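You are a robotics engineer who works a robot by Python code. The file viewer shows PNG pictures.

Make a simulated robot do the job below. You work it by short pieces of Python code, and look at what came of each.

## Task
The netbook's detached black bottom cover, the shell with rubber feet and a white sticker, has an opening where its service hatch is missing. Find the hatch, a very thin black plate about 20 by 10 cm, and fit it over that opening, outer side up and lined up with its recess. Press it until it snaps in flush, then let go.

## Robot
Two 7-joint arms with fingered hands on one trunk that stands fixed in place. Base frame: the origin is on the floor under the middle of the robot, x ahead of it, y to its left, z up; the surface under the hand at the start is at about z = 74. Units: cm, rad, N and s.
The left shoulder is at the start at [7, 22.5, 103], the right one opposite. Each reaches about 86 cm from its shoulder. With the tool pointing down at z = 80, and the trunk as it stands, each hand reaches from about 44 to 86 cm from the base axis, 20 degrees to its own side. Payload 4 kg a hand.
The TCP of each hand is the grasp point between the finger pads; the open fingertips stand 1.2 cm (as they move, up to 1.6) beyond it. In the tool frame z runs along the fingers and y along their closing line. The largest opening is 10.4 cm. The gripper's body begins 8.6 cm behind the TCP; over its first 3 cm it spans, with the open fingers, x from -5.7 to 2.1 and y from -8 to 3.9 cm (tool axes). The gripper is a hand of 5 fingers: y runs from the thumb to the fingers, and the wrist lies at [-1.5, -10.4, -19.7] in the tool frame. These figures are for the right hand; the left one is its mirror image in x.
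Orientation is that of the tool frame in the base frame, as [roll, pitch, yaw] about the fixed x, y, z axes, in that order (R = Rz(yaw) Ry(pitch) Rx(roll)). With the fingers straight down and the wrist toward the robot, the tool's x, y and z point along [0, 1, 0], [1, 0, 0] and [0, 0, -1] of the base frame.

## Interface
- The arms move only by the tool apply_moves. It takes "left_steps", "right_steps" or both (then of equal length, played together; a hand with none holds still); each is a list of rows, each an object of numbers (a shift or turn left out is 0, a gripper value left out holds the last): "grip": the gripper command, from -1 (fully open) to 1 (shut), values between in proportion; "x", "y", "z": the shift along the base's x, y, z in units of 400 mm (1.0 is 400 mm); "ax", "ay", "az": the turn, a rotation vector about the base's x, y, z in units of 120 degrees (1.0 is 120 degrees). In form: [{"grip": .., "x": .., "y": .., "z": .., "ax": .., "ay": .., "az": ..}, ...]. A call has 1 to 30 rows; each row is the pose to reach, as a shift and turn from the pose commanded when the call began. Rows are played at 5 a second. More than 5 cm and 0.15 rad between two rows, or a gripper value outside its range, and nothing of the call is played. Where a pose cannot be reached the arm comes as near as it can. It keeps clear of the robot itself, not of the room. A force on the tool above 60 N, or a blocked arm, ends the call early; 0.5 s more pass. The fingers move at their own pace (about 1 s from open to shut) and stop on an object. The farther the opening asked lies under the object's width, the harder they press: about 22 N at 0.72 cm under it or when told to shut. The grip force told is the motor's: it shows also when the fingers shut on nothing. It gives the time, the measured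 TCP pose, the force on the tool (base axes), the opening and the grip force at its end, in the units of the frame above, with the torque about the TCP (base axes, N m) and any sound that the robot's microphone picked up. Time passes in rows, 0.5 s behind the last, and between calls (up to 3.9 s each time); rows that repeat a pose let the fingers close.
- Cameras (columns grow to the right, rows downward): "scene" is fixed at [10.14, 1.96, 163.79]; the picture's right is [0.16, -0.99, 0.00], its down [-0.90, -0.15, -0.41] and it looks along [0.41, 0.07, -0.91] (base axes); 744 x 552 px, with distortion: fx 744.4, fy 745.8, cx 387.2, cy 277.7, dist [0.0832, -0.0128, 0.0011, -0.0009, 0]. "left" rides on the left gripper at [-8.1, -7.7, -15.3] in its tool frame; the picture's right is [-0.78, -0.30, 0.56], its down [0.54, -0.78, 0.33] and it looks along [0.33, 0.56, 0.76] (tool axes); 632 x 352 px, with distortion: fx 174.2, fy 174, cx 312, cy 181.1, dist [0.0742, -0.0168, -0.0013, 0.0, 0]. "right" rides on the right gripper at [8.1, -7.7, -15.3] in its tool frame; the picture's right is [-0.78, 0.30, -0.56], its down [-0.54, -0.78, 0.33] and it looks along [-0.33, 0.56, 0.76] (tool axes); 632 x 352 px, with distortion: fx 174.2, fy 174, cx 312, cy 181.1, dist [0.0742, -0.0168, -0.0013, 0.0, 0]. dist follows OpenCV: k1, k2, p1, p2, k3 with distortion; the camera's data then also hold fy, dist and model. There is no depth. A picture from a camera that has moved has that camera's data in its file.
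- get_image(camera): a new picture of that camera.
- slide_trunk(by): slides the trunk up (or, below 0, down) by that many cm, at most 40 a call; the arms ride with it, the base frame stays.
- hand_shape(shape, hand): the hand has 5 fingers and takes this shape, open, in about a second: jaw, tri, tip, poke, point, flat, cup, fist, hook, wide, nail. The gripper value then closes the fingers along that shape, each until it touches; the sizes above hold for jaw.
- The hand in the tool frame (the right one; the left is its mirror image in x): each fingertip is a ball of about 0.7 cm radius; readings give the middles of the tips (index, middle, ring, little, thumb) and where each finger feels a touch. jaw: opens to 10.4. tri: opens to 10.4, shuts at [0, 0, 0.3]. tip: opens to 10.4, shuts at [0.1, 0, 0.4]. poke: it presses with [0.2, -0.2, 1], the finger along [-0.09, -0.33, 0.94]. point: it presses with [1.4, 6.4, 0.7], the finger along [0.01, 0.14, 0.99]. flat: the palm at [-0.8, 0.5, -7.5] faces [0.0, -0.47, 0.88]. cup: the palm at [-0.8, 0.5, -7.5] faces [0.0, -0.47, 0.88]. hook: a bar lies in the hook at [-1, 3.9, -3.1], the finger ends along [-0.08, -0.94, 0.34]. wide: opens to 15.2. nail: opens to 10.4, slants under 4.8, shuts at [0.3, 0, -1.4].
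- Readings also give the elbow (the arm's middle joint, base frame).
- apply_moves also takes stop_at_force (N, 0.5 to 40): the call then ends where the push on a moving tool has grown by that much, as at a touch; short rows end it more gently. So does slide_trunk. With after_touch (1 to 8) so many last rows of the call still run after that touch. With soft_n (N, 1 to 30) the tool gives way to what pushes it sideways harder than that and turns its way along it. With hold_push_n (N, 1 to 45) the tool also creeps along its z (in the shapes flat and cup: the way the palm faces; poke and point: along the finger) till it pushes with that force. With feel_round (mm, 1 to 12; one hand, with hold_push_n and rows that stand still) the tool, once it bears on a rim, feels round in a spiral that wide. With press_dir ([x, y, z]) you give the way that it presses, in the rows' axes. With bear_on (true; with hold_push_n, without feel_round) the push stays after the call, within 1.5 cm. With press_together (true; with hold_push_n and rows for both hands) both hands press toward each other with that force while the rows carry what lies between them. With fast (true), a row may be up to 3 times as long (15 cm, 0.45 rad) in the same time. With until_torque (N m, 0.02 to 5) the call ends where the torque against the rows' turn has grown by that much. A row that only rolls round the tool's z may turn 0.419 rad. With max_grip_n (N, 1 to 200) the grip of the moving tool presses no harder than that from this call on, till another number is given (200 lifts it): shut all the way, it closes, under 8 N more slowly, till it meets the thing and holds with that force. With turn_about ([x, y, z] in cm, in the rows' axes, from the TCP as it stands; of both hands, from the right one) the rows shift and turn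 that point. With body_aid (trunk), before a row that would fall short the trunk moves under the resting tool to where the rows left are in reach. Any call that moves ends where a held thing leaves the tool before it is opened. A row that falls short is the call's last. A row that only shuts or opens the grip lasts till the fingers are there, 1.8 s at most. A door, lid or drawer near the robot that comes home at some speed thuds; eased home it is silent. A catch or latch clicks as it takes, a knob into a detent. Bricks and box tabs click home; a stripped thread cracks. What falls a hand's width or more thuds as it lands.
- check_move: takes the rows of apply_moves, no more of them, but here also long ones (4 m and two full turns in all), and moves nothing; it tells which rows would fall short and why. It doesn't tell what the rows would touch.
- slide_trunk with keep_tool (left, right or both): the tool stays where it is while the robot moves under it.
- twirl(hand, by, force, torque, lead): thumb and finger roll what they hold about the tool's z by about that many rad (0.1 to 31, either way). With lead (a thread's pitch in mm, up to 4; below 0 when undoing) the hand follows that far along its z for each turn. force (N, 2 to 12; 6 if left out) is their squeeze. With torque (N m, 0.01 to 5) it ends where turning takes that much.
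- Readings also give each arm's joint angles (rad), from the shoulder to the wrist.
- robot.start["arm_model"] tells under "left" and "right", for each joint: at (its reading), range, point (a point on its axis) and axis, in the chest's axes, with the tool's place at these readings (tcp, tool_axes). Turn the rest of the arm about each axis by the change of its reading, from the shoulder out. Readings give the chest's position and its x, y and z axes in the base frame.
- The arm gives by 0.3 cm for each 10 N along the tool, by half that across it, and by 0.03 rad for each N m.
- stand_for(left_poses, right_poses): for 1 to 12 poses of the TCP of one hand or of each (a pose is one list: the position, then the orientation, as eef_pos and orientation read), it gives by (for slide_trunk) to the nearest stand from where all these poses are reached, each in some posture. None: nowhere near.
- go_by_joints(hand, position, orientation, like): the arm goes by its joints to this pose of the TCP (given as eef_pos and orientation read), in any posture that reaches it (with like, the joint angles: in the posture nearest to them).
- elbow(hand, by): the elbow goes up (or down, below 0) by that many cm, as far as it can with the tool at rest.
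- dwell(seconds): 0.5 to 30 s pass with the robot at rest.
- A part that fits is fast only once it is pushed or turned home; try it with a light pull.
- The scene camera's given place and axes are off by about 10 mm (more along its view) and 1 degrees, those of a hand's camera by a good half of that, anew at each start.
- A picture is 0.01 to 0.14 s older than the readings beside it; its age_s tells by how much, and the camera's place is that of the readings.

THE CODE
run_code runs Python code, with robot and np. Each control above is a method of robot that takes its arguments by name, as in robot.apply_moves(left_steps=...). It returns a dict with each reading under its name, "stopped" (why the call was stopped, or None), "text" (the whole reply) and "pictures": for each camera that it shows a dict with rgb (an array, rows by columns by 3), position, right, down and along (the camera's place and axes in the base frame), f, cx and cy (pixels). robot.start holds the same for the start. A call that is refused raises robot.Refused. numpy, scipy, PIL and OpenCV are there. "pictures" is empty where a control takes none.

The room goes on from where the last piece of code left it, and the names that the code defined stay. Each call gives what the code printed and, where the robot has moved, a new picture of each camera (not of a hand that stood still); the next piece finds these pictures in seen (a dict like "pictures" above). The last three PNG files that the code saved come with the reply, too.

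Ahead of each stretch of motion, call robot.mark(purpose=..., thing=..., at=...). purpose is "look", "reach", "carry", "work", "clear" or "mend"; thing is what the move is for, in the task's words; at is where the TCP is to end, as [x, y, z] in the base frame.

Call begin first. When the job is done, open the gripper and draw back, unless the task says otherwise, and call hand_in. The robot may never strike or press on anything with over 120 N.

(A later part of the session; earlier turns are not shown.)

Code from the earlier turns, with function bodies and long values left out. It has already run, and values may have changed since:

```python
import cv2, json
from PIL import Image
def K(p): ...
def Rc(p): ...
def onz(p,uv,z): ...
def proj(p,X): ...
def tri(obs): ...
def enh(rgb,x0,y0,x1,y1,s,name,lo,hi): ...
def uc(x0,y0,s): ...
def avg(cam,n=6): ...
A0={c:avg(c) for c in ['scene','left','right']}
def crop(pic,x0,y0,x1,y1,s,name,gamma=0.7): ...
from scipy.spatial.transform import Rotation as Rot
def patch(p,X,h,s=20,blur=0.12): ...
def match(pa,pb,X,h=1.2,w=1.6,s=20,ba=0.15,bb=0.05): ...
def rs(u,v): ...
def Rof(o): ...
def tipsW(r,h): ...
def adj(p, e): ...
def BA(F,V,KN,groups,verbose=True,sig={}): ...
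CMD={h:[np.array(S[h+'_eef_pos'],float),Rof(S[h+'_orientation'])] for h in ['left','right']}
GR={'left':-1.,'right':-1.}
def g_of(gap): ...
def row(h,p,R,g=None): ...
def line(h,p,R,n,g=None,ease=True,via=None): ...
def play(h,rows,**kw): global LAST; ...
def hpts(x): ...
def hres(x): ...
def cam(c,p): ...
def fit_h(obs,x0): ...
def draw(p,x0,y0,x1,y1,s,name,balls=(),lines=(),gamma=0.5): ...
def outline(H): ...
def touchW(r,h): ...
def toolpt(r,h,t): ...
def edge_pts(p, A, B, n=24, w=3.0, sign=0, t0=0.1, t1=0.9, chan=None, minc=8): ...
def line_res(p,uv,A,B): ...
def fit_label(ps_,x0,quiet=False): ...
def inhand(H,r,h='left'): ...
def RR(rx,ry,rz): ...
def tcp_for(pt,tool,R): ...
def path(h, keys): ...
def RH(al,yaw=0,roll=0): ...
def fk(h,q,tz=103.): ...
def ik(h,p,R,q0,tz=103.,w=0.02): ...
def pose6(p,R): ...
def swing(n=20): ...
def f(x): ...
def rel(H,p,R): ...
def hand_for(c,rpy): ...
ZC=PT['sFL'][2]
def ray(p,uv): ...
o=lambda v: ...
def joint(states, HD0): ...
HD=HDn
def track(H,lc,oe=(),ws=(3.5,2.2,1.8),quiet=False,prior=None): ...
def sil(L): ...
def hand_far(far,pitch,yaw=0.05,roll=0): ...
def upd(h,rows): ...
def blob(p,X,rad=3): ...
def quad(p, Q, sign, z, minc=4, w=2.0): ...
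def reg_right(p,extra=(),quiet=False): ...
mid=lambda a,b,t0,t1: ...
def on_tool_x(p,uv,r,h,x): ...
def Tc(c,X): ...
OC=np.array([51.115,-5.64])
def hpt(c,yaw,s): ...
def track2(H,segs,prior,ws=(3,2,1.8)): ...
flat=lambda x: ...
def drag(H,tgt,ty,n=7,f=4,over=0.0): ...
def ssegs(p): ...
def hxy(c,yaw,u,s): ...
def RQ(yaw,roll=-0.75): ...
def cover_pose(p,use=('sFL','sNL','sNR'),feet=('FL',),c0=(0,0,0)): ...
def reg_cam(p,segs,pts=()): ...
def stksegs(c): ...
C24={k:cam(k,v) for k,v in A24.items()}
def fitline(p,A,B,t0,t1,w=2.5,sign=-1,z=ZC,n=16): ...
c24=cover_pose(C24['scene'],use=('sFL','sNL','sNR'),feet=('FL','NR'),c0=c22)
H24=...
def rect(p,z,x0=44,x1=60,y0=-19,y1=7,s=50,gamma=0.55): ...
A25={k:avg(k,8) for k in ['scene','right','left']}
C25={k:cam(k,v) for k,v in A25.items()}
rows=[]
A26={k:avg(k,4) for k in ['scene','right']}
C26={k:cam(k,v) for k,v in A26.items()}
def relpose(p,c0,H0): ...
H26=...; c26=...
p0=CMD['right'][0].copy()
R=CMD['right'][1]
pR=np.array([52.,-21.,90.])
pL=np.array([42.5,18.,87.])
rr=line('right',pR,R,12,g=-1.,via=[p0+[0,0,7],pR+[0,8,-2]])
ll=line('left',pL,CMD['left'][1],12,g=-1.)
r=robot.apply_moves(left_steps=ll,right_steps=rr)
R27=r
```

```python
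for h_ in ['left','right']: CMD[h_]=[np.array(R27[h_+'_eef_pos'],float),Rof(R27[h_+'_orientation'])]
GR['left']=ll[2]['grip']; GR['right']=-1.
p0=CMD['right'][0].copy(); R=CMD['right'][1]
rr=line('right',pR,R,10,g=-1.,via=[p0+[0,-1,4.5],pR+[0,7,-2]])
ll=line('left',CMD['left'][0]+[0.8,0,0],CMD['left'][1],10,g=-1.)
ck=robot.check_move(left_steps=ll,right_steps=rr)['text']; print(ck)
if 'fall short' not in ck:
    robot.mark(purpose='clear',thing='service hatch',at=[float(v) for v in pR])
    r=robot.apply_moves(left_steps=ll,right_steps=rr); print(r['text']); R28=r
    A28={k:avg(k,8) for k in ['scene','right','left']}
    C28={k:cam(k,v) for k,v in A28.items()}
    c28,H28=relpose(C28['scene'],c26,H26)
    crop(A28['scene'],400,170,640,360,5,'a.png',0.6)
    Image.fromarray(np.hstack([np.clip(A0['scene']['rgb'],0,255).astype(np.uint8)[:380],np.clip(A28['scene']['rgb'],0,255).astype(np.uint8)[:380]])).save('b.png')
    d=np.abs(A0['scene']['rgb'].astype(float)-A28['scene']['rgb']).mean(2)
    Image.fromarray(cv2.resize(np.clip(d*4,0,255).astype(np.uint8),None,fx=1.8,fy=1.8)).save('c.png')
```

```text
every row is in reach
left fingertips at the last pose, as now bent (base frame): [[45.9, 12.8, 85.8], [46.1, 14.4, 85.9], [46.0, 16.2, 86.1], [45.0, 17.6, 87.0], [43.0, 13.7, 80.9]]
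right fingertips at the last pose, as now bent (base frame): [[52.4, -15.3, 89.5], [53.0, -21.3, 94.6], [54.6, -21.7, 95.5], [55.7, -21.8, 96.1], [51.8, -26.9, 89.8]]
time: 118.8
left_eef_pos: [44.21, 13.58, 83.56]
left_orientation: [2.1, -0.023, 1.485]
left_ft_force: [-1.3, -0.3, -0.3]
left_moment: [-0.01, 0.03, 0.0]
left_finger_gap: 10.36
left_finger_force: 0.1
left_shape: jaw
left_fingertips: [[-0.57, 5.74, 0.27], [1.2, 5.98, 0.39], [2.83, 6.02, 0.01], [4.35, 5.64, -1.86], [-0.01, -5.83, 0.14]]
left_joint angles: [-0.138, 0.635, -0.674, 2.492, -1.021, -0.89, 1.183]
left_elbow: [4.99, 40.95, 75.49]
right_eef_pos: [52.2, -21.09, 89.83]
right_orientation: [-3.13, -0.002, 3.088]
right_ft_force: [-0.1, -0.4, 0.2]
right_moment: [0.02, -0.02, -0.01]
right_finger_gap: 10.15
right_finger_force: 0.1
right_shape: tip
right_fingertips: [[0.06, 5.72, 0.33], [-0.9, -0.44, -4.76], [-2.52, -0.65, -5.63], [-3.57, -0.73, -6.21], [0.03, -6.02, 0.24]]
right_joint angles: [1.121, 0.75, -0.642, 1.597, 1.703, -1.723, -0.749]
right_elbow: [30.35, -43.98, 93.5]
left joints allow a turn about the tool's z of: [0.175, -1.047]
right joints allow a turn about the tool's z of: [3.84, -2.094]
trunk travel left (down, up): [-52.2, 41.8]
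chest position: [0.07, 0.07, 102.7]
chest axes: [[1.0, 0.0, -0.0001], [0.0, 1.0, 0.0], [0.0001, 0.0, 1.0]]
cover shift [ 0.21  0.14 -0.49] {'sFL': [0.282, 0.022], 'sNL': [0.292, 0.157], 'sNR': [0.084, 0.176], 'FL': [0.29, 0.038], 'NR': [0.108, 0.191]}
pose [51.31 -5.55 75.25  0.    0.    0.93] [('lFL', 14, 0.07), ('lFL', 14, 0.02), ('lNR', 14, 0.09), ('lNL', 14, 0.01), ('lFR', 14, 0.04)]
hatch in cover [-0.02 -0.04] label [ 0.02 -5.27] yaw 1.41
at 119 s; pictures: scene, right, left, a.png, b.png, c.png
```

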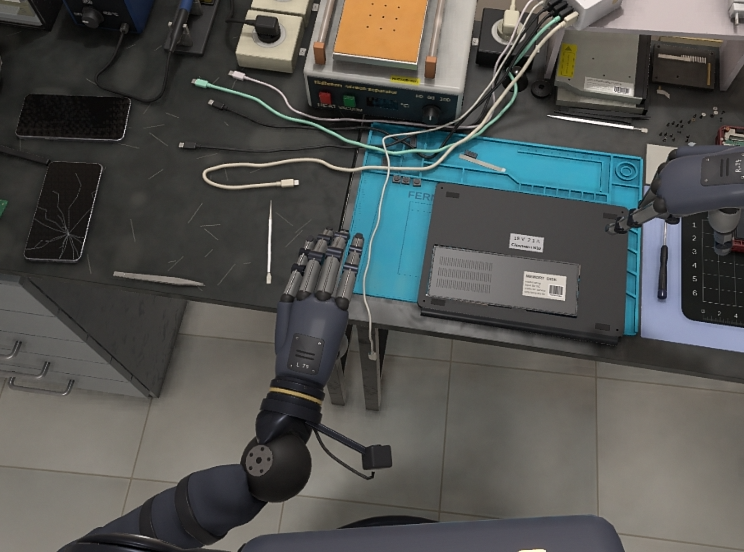

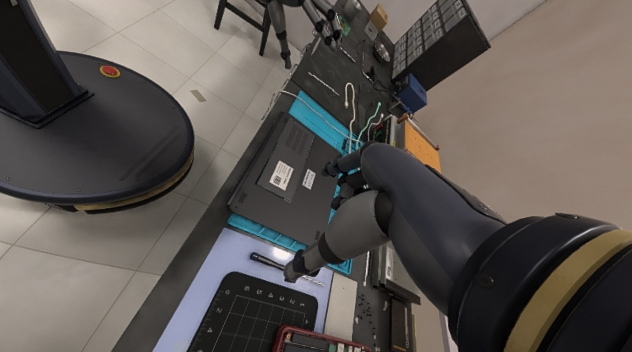

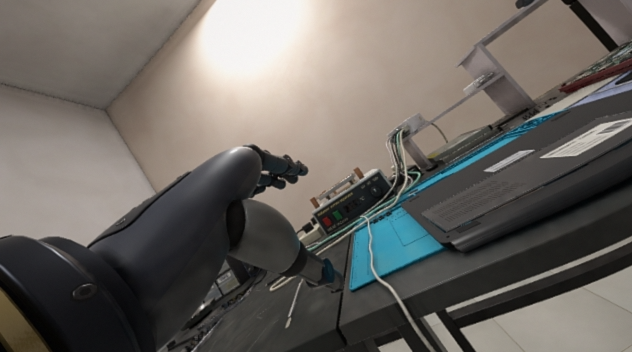

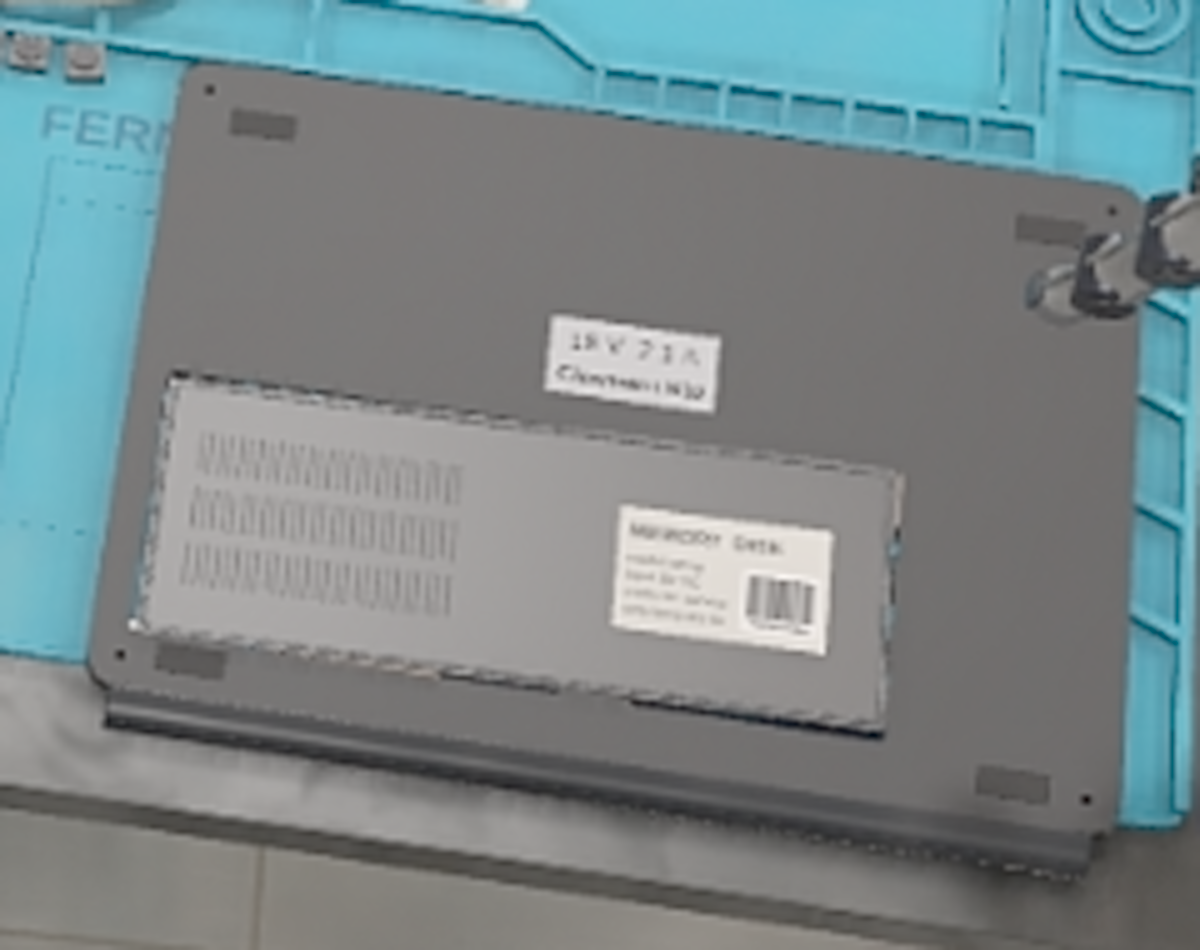

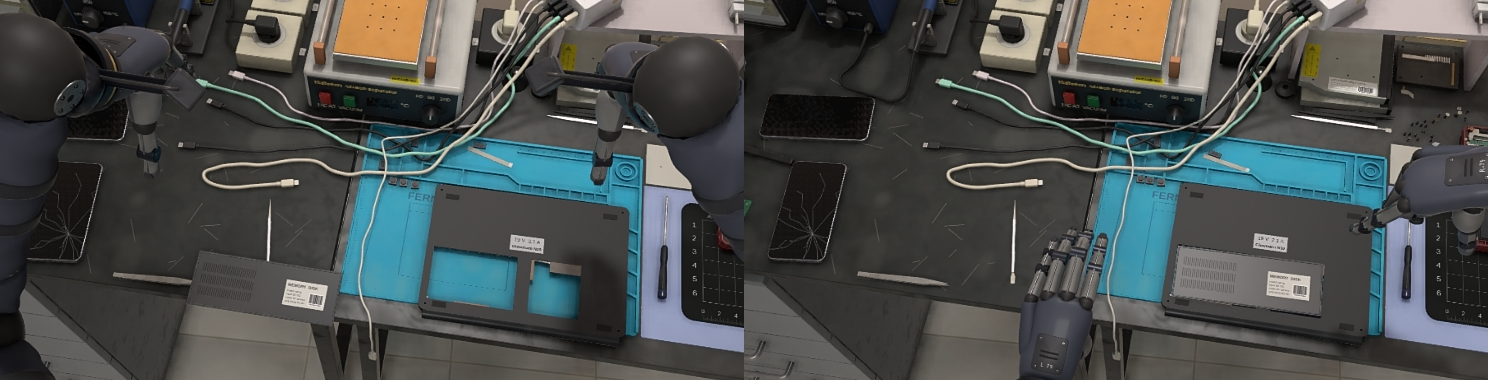

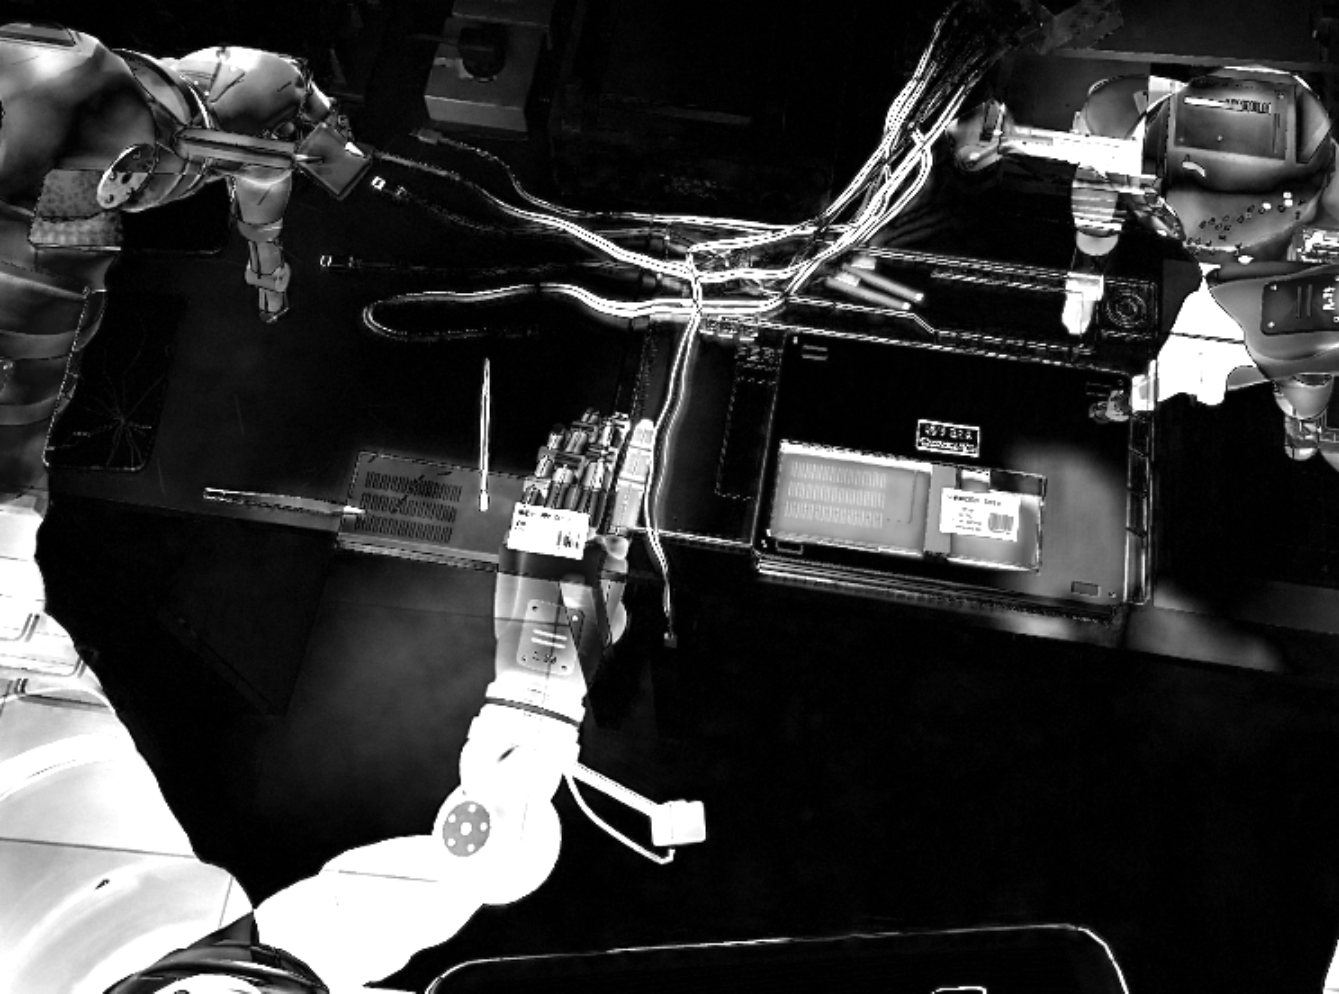

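```python
ims=[]
for p in [A0['scene'],A28['scene']]:
    im=p['rgb'][115:200,360:540].astype(np.float32)
    im=np.clip(cv2.resize(im,None,fx=7,fy=7,interpolation=cv2.INTER_CUBIC),0,255); ims.append((255*(im/255.)**0.75).astype(np.uint8))
Image.fromarray(np.vstack(ims)).save('a.png')
ims=[]
for p in [A0['scene'],A28['scene']]:
    im=p['rgb'][180:310,90:350].astype(np.float32)
    im=np.clip(cv2.resize(im,None,fx=4,fy=4,interpolation=cv2.INTER_CUBIC),0,255); ims.append((255*(im/255.)**0.65).astype(np.uint8))
Image.fromarray(np.vstack(ims)).save('b.png')
crop(A28['left'],400,100,632,270,5,'c.png',0.55)
print(onz(C28['scene'],np.array([[480,146.],[468,155.]]),74.4))
```

```text
[[71.91 -0.39 74.4 ]
 [70.15  1.13 74.4 ]]
at 119 s; pictures: a.png, b.png, c.png
```

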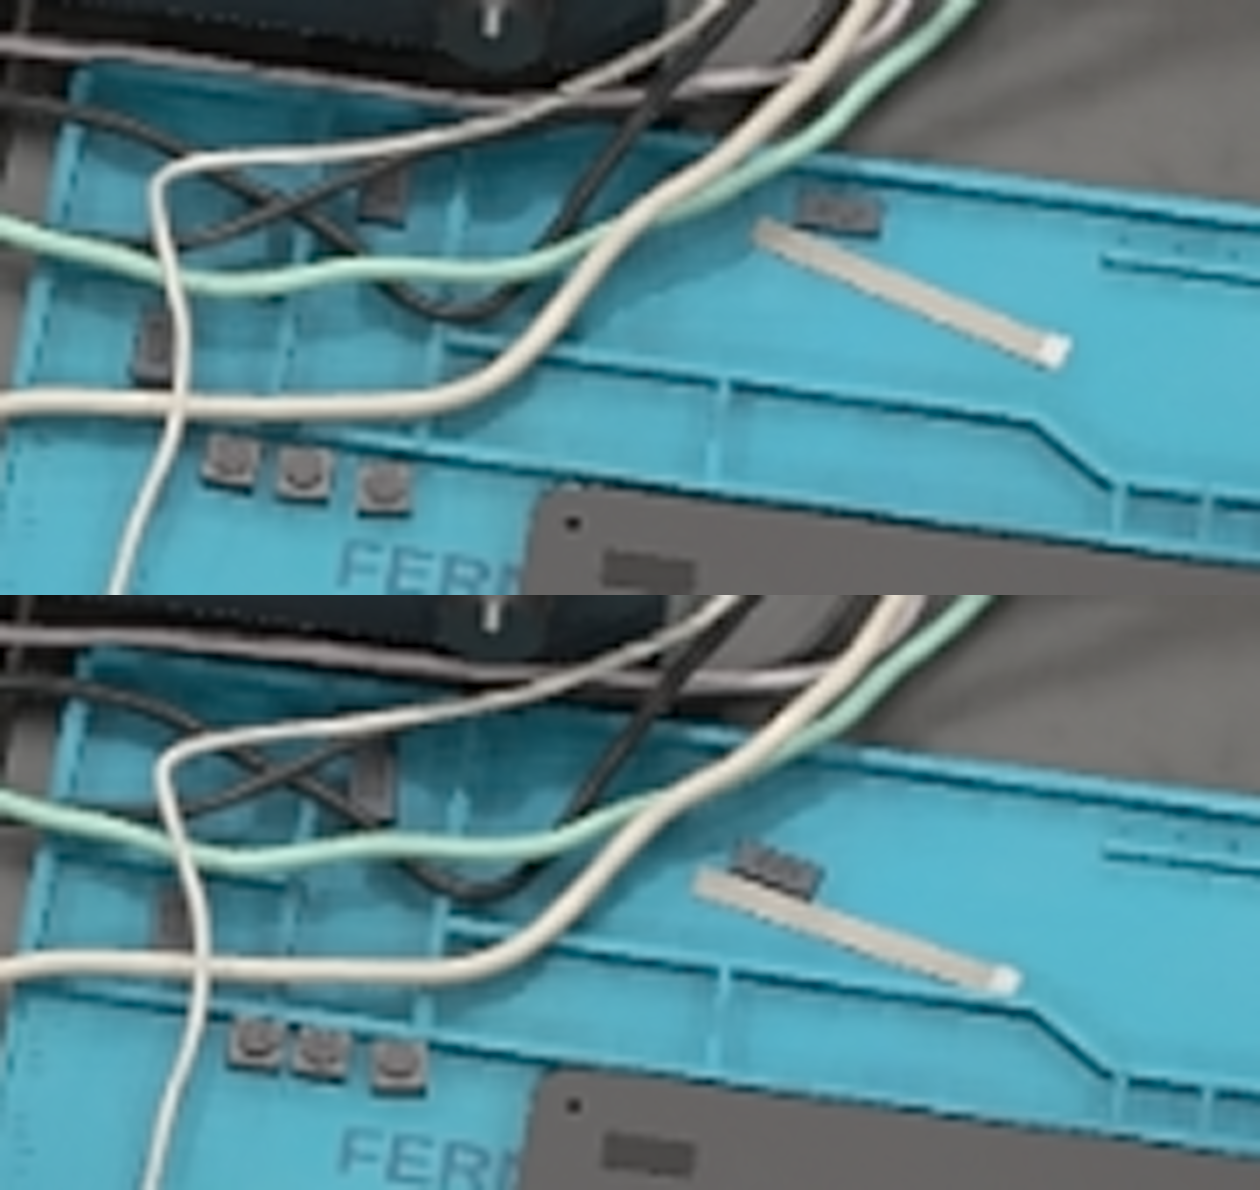

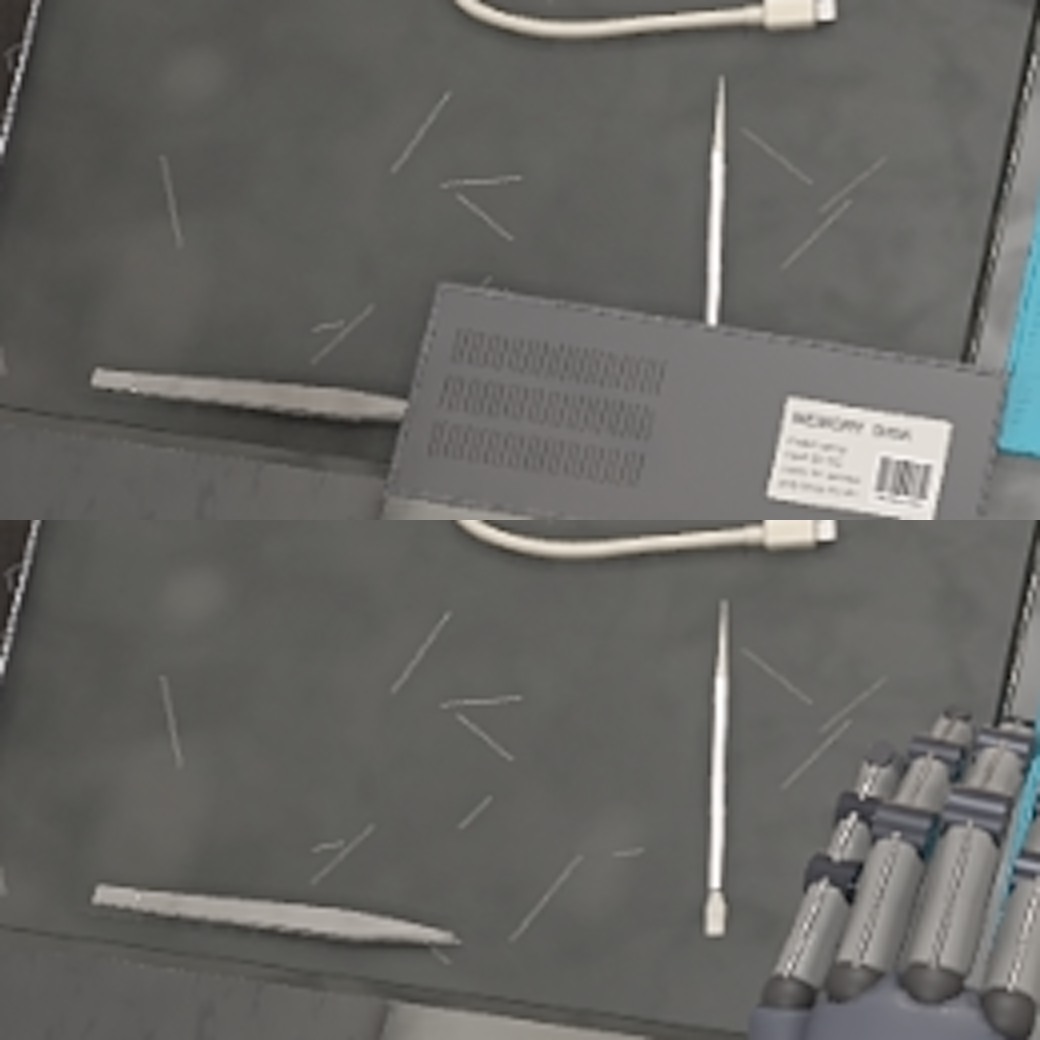

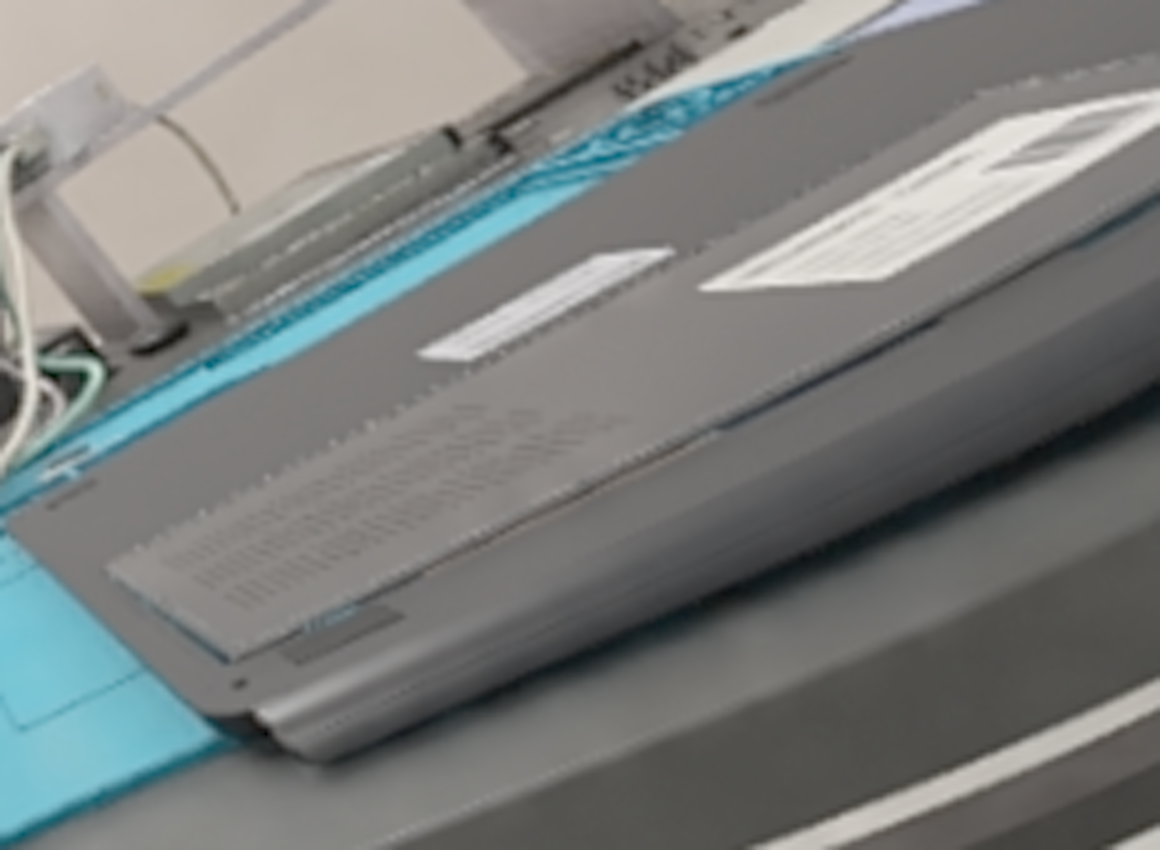

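Request:
hand_in()

```text
Handed in.
```

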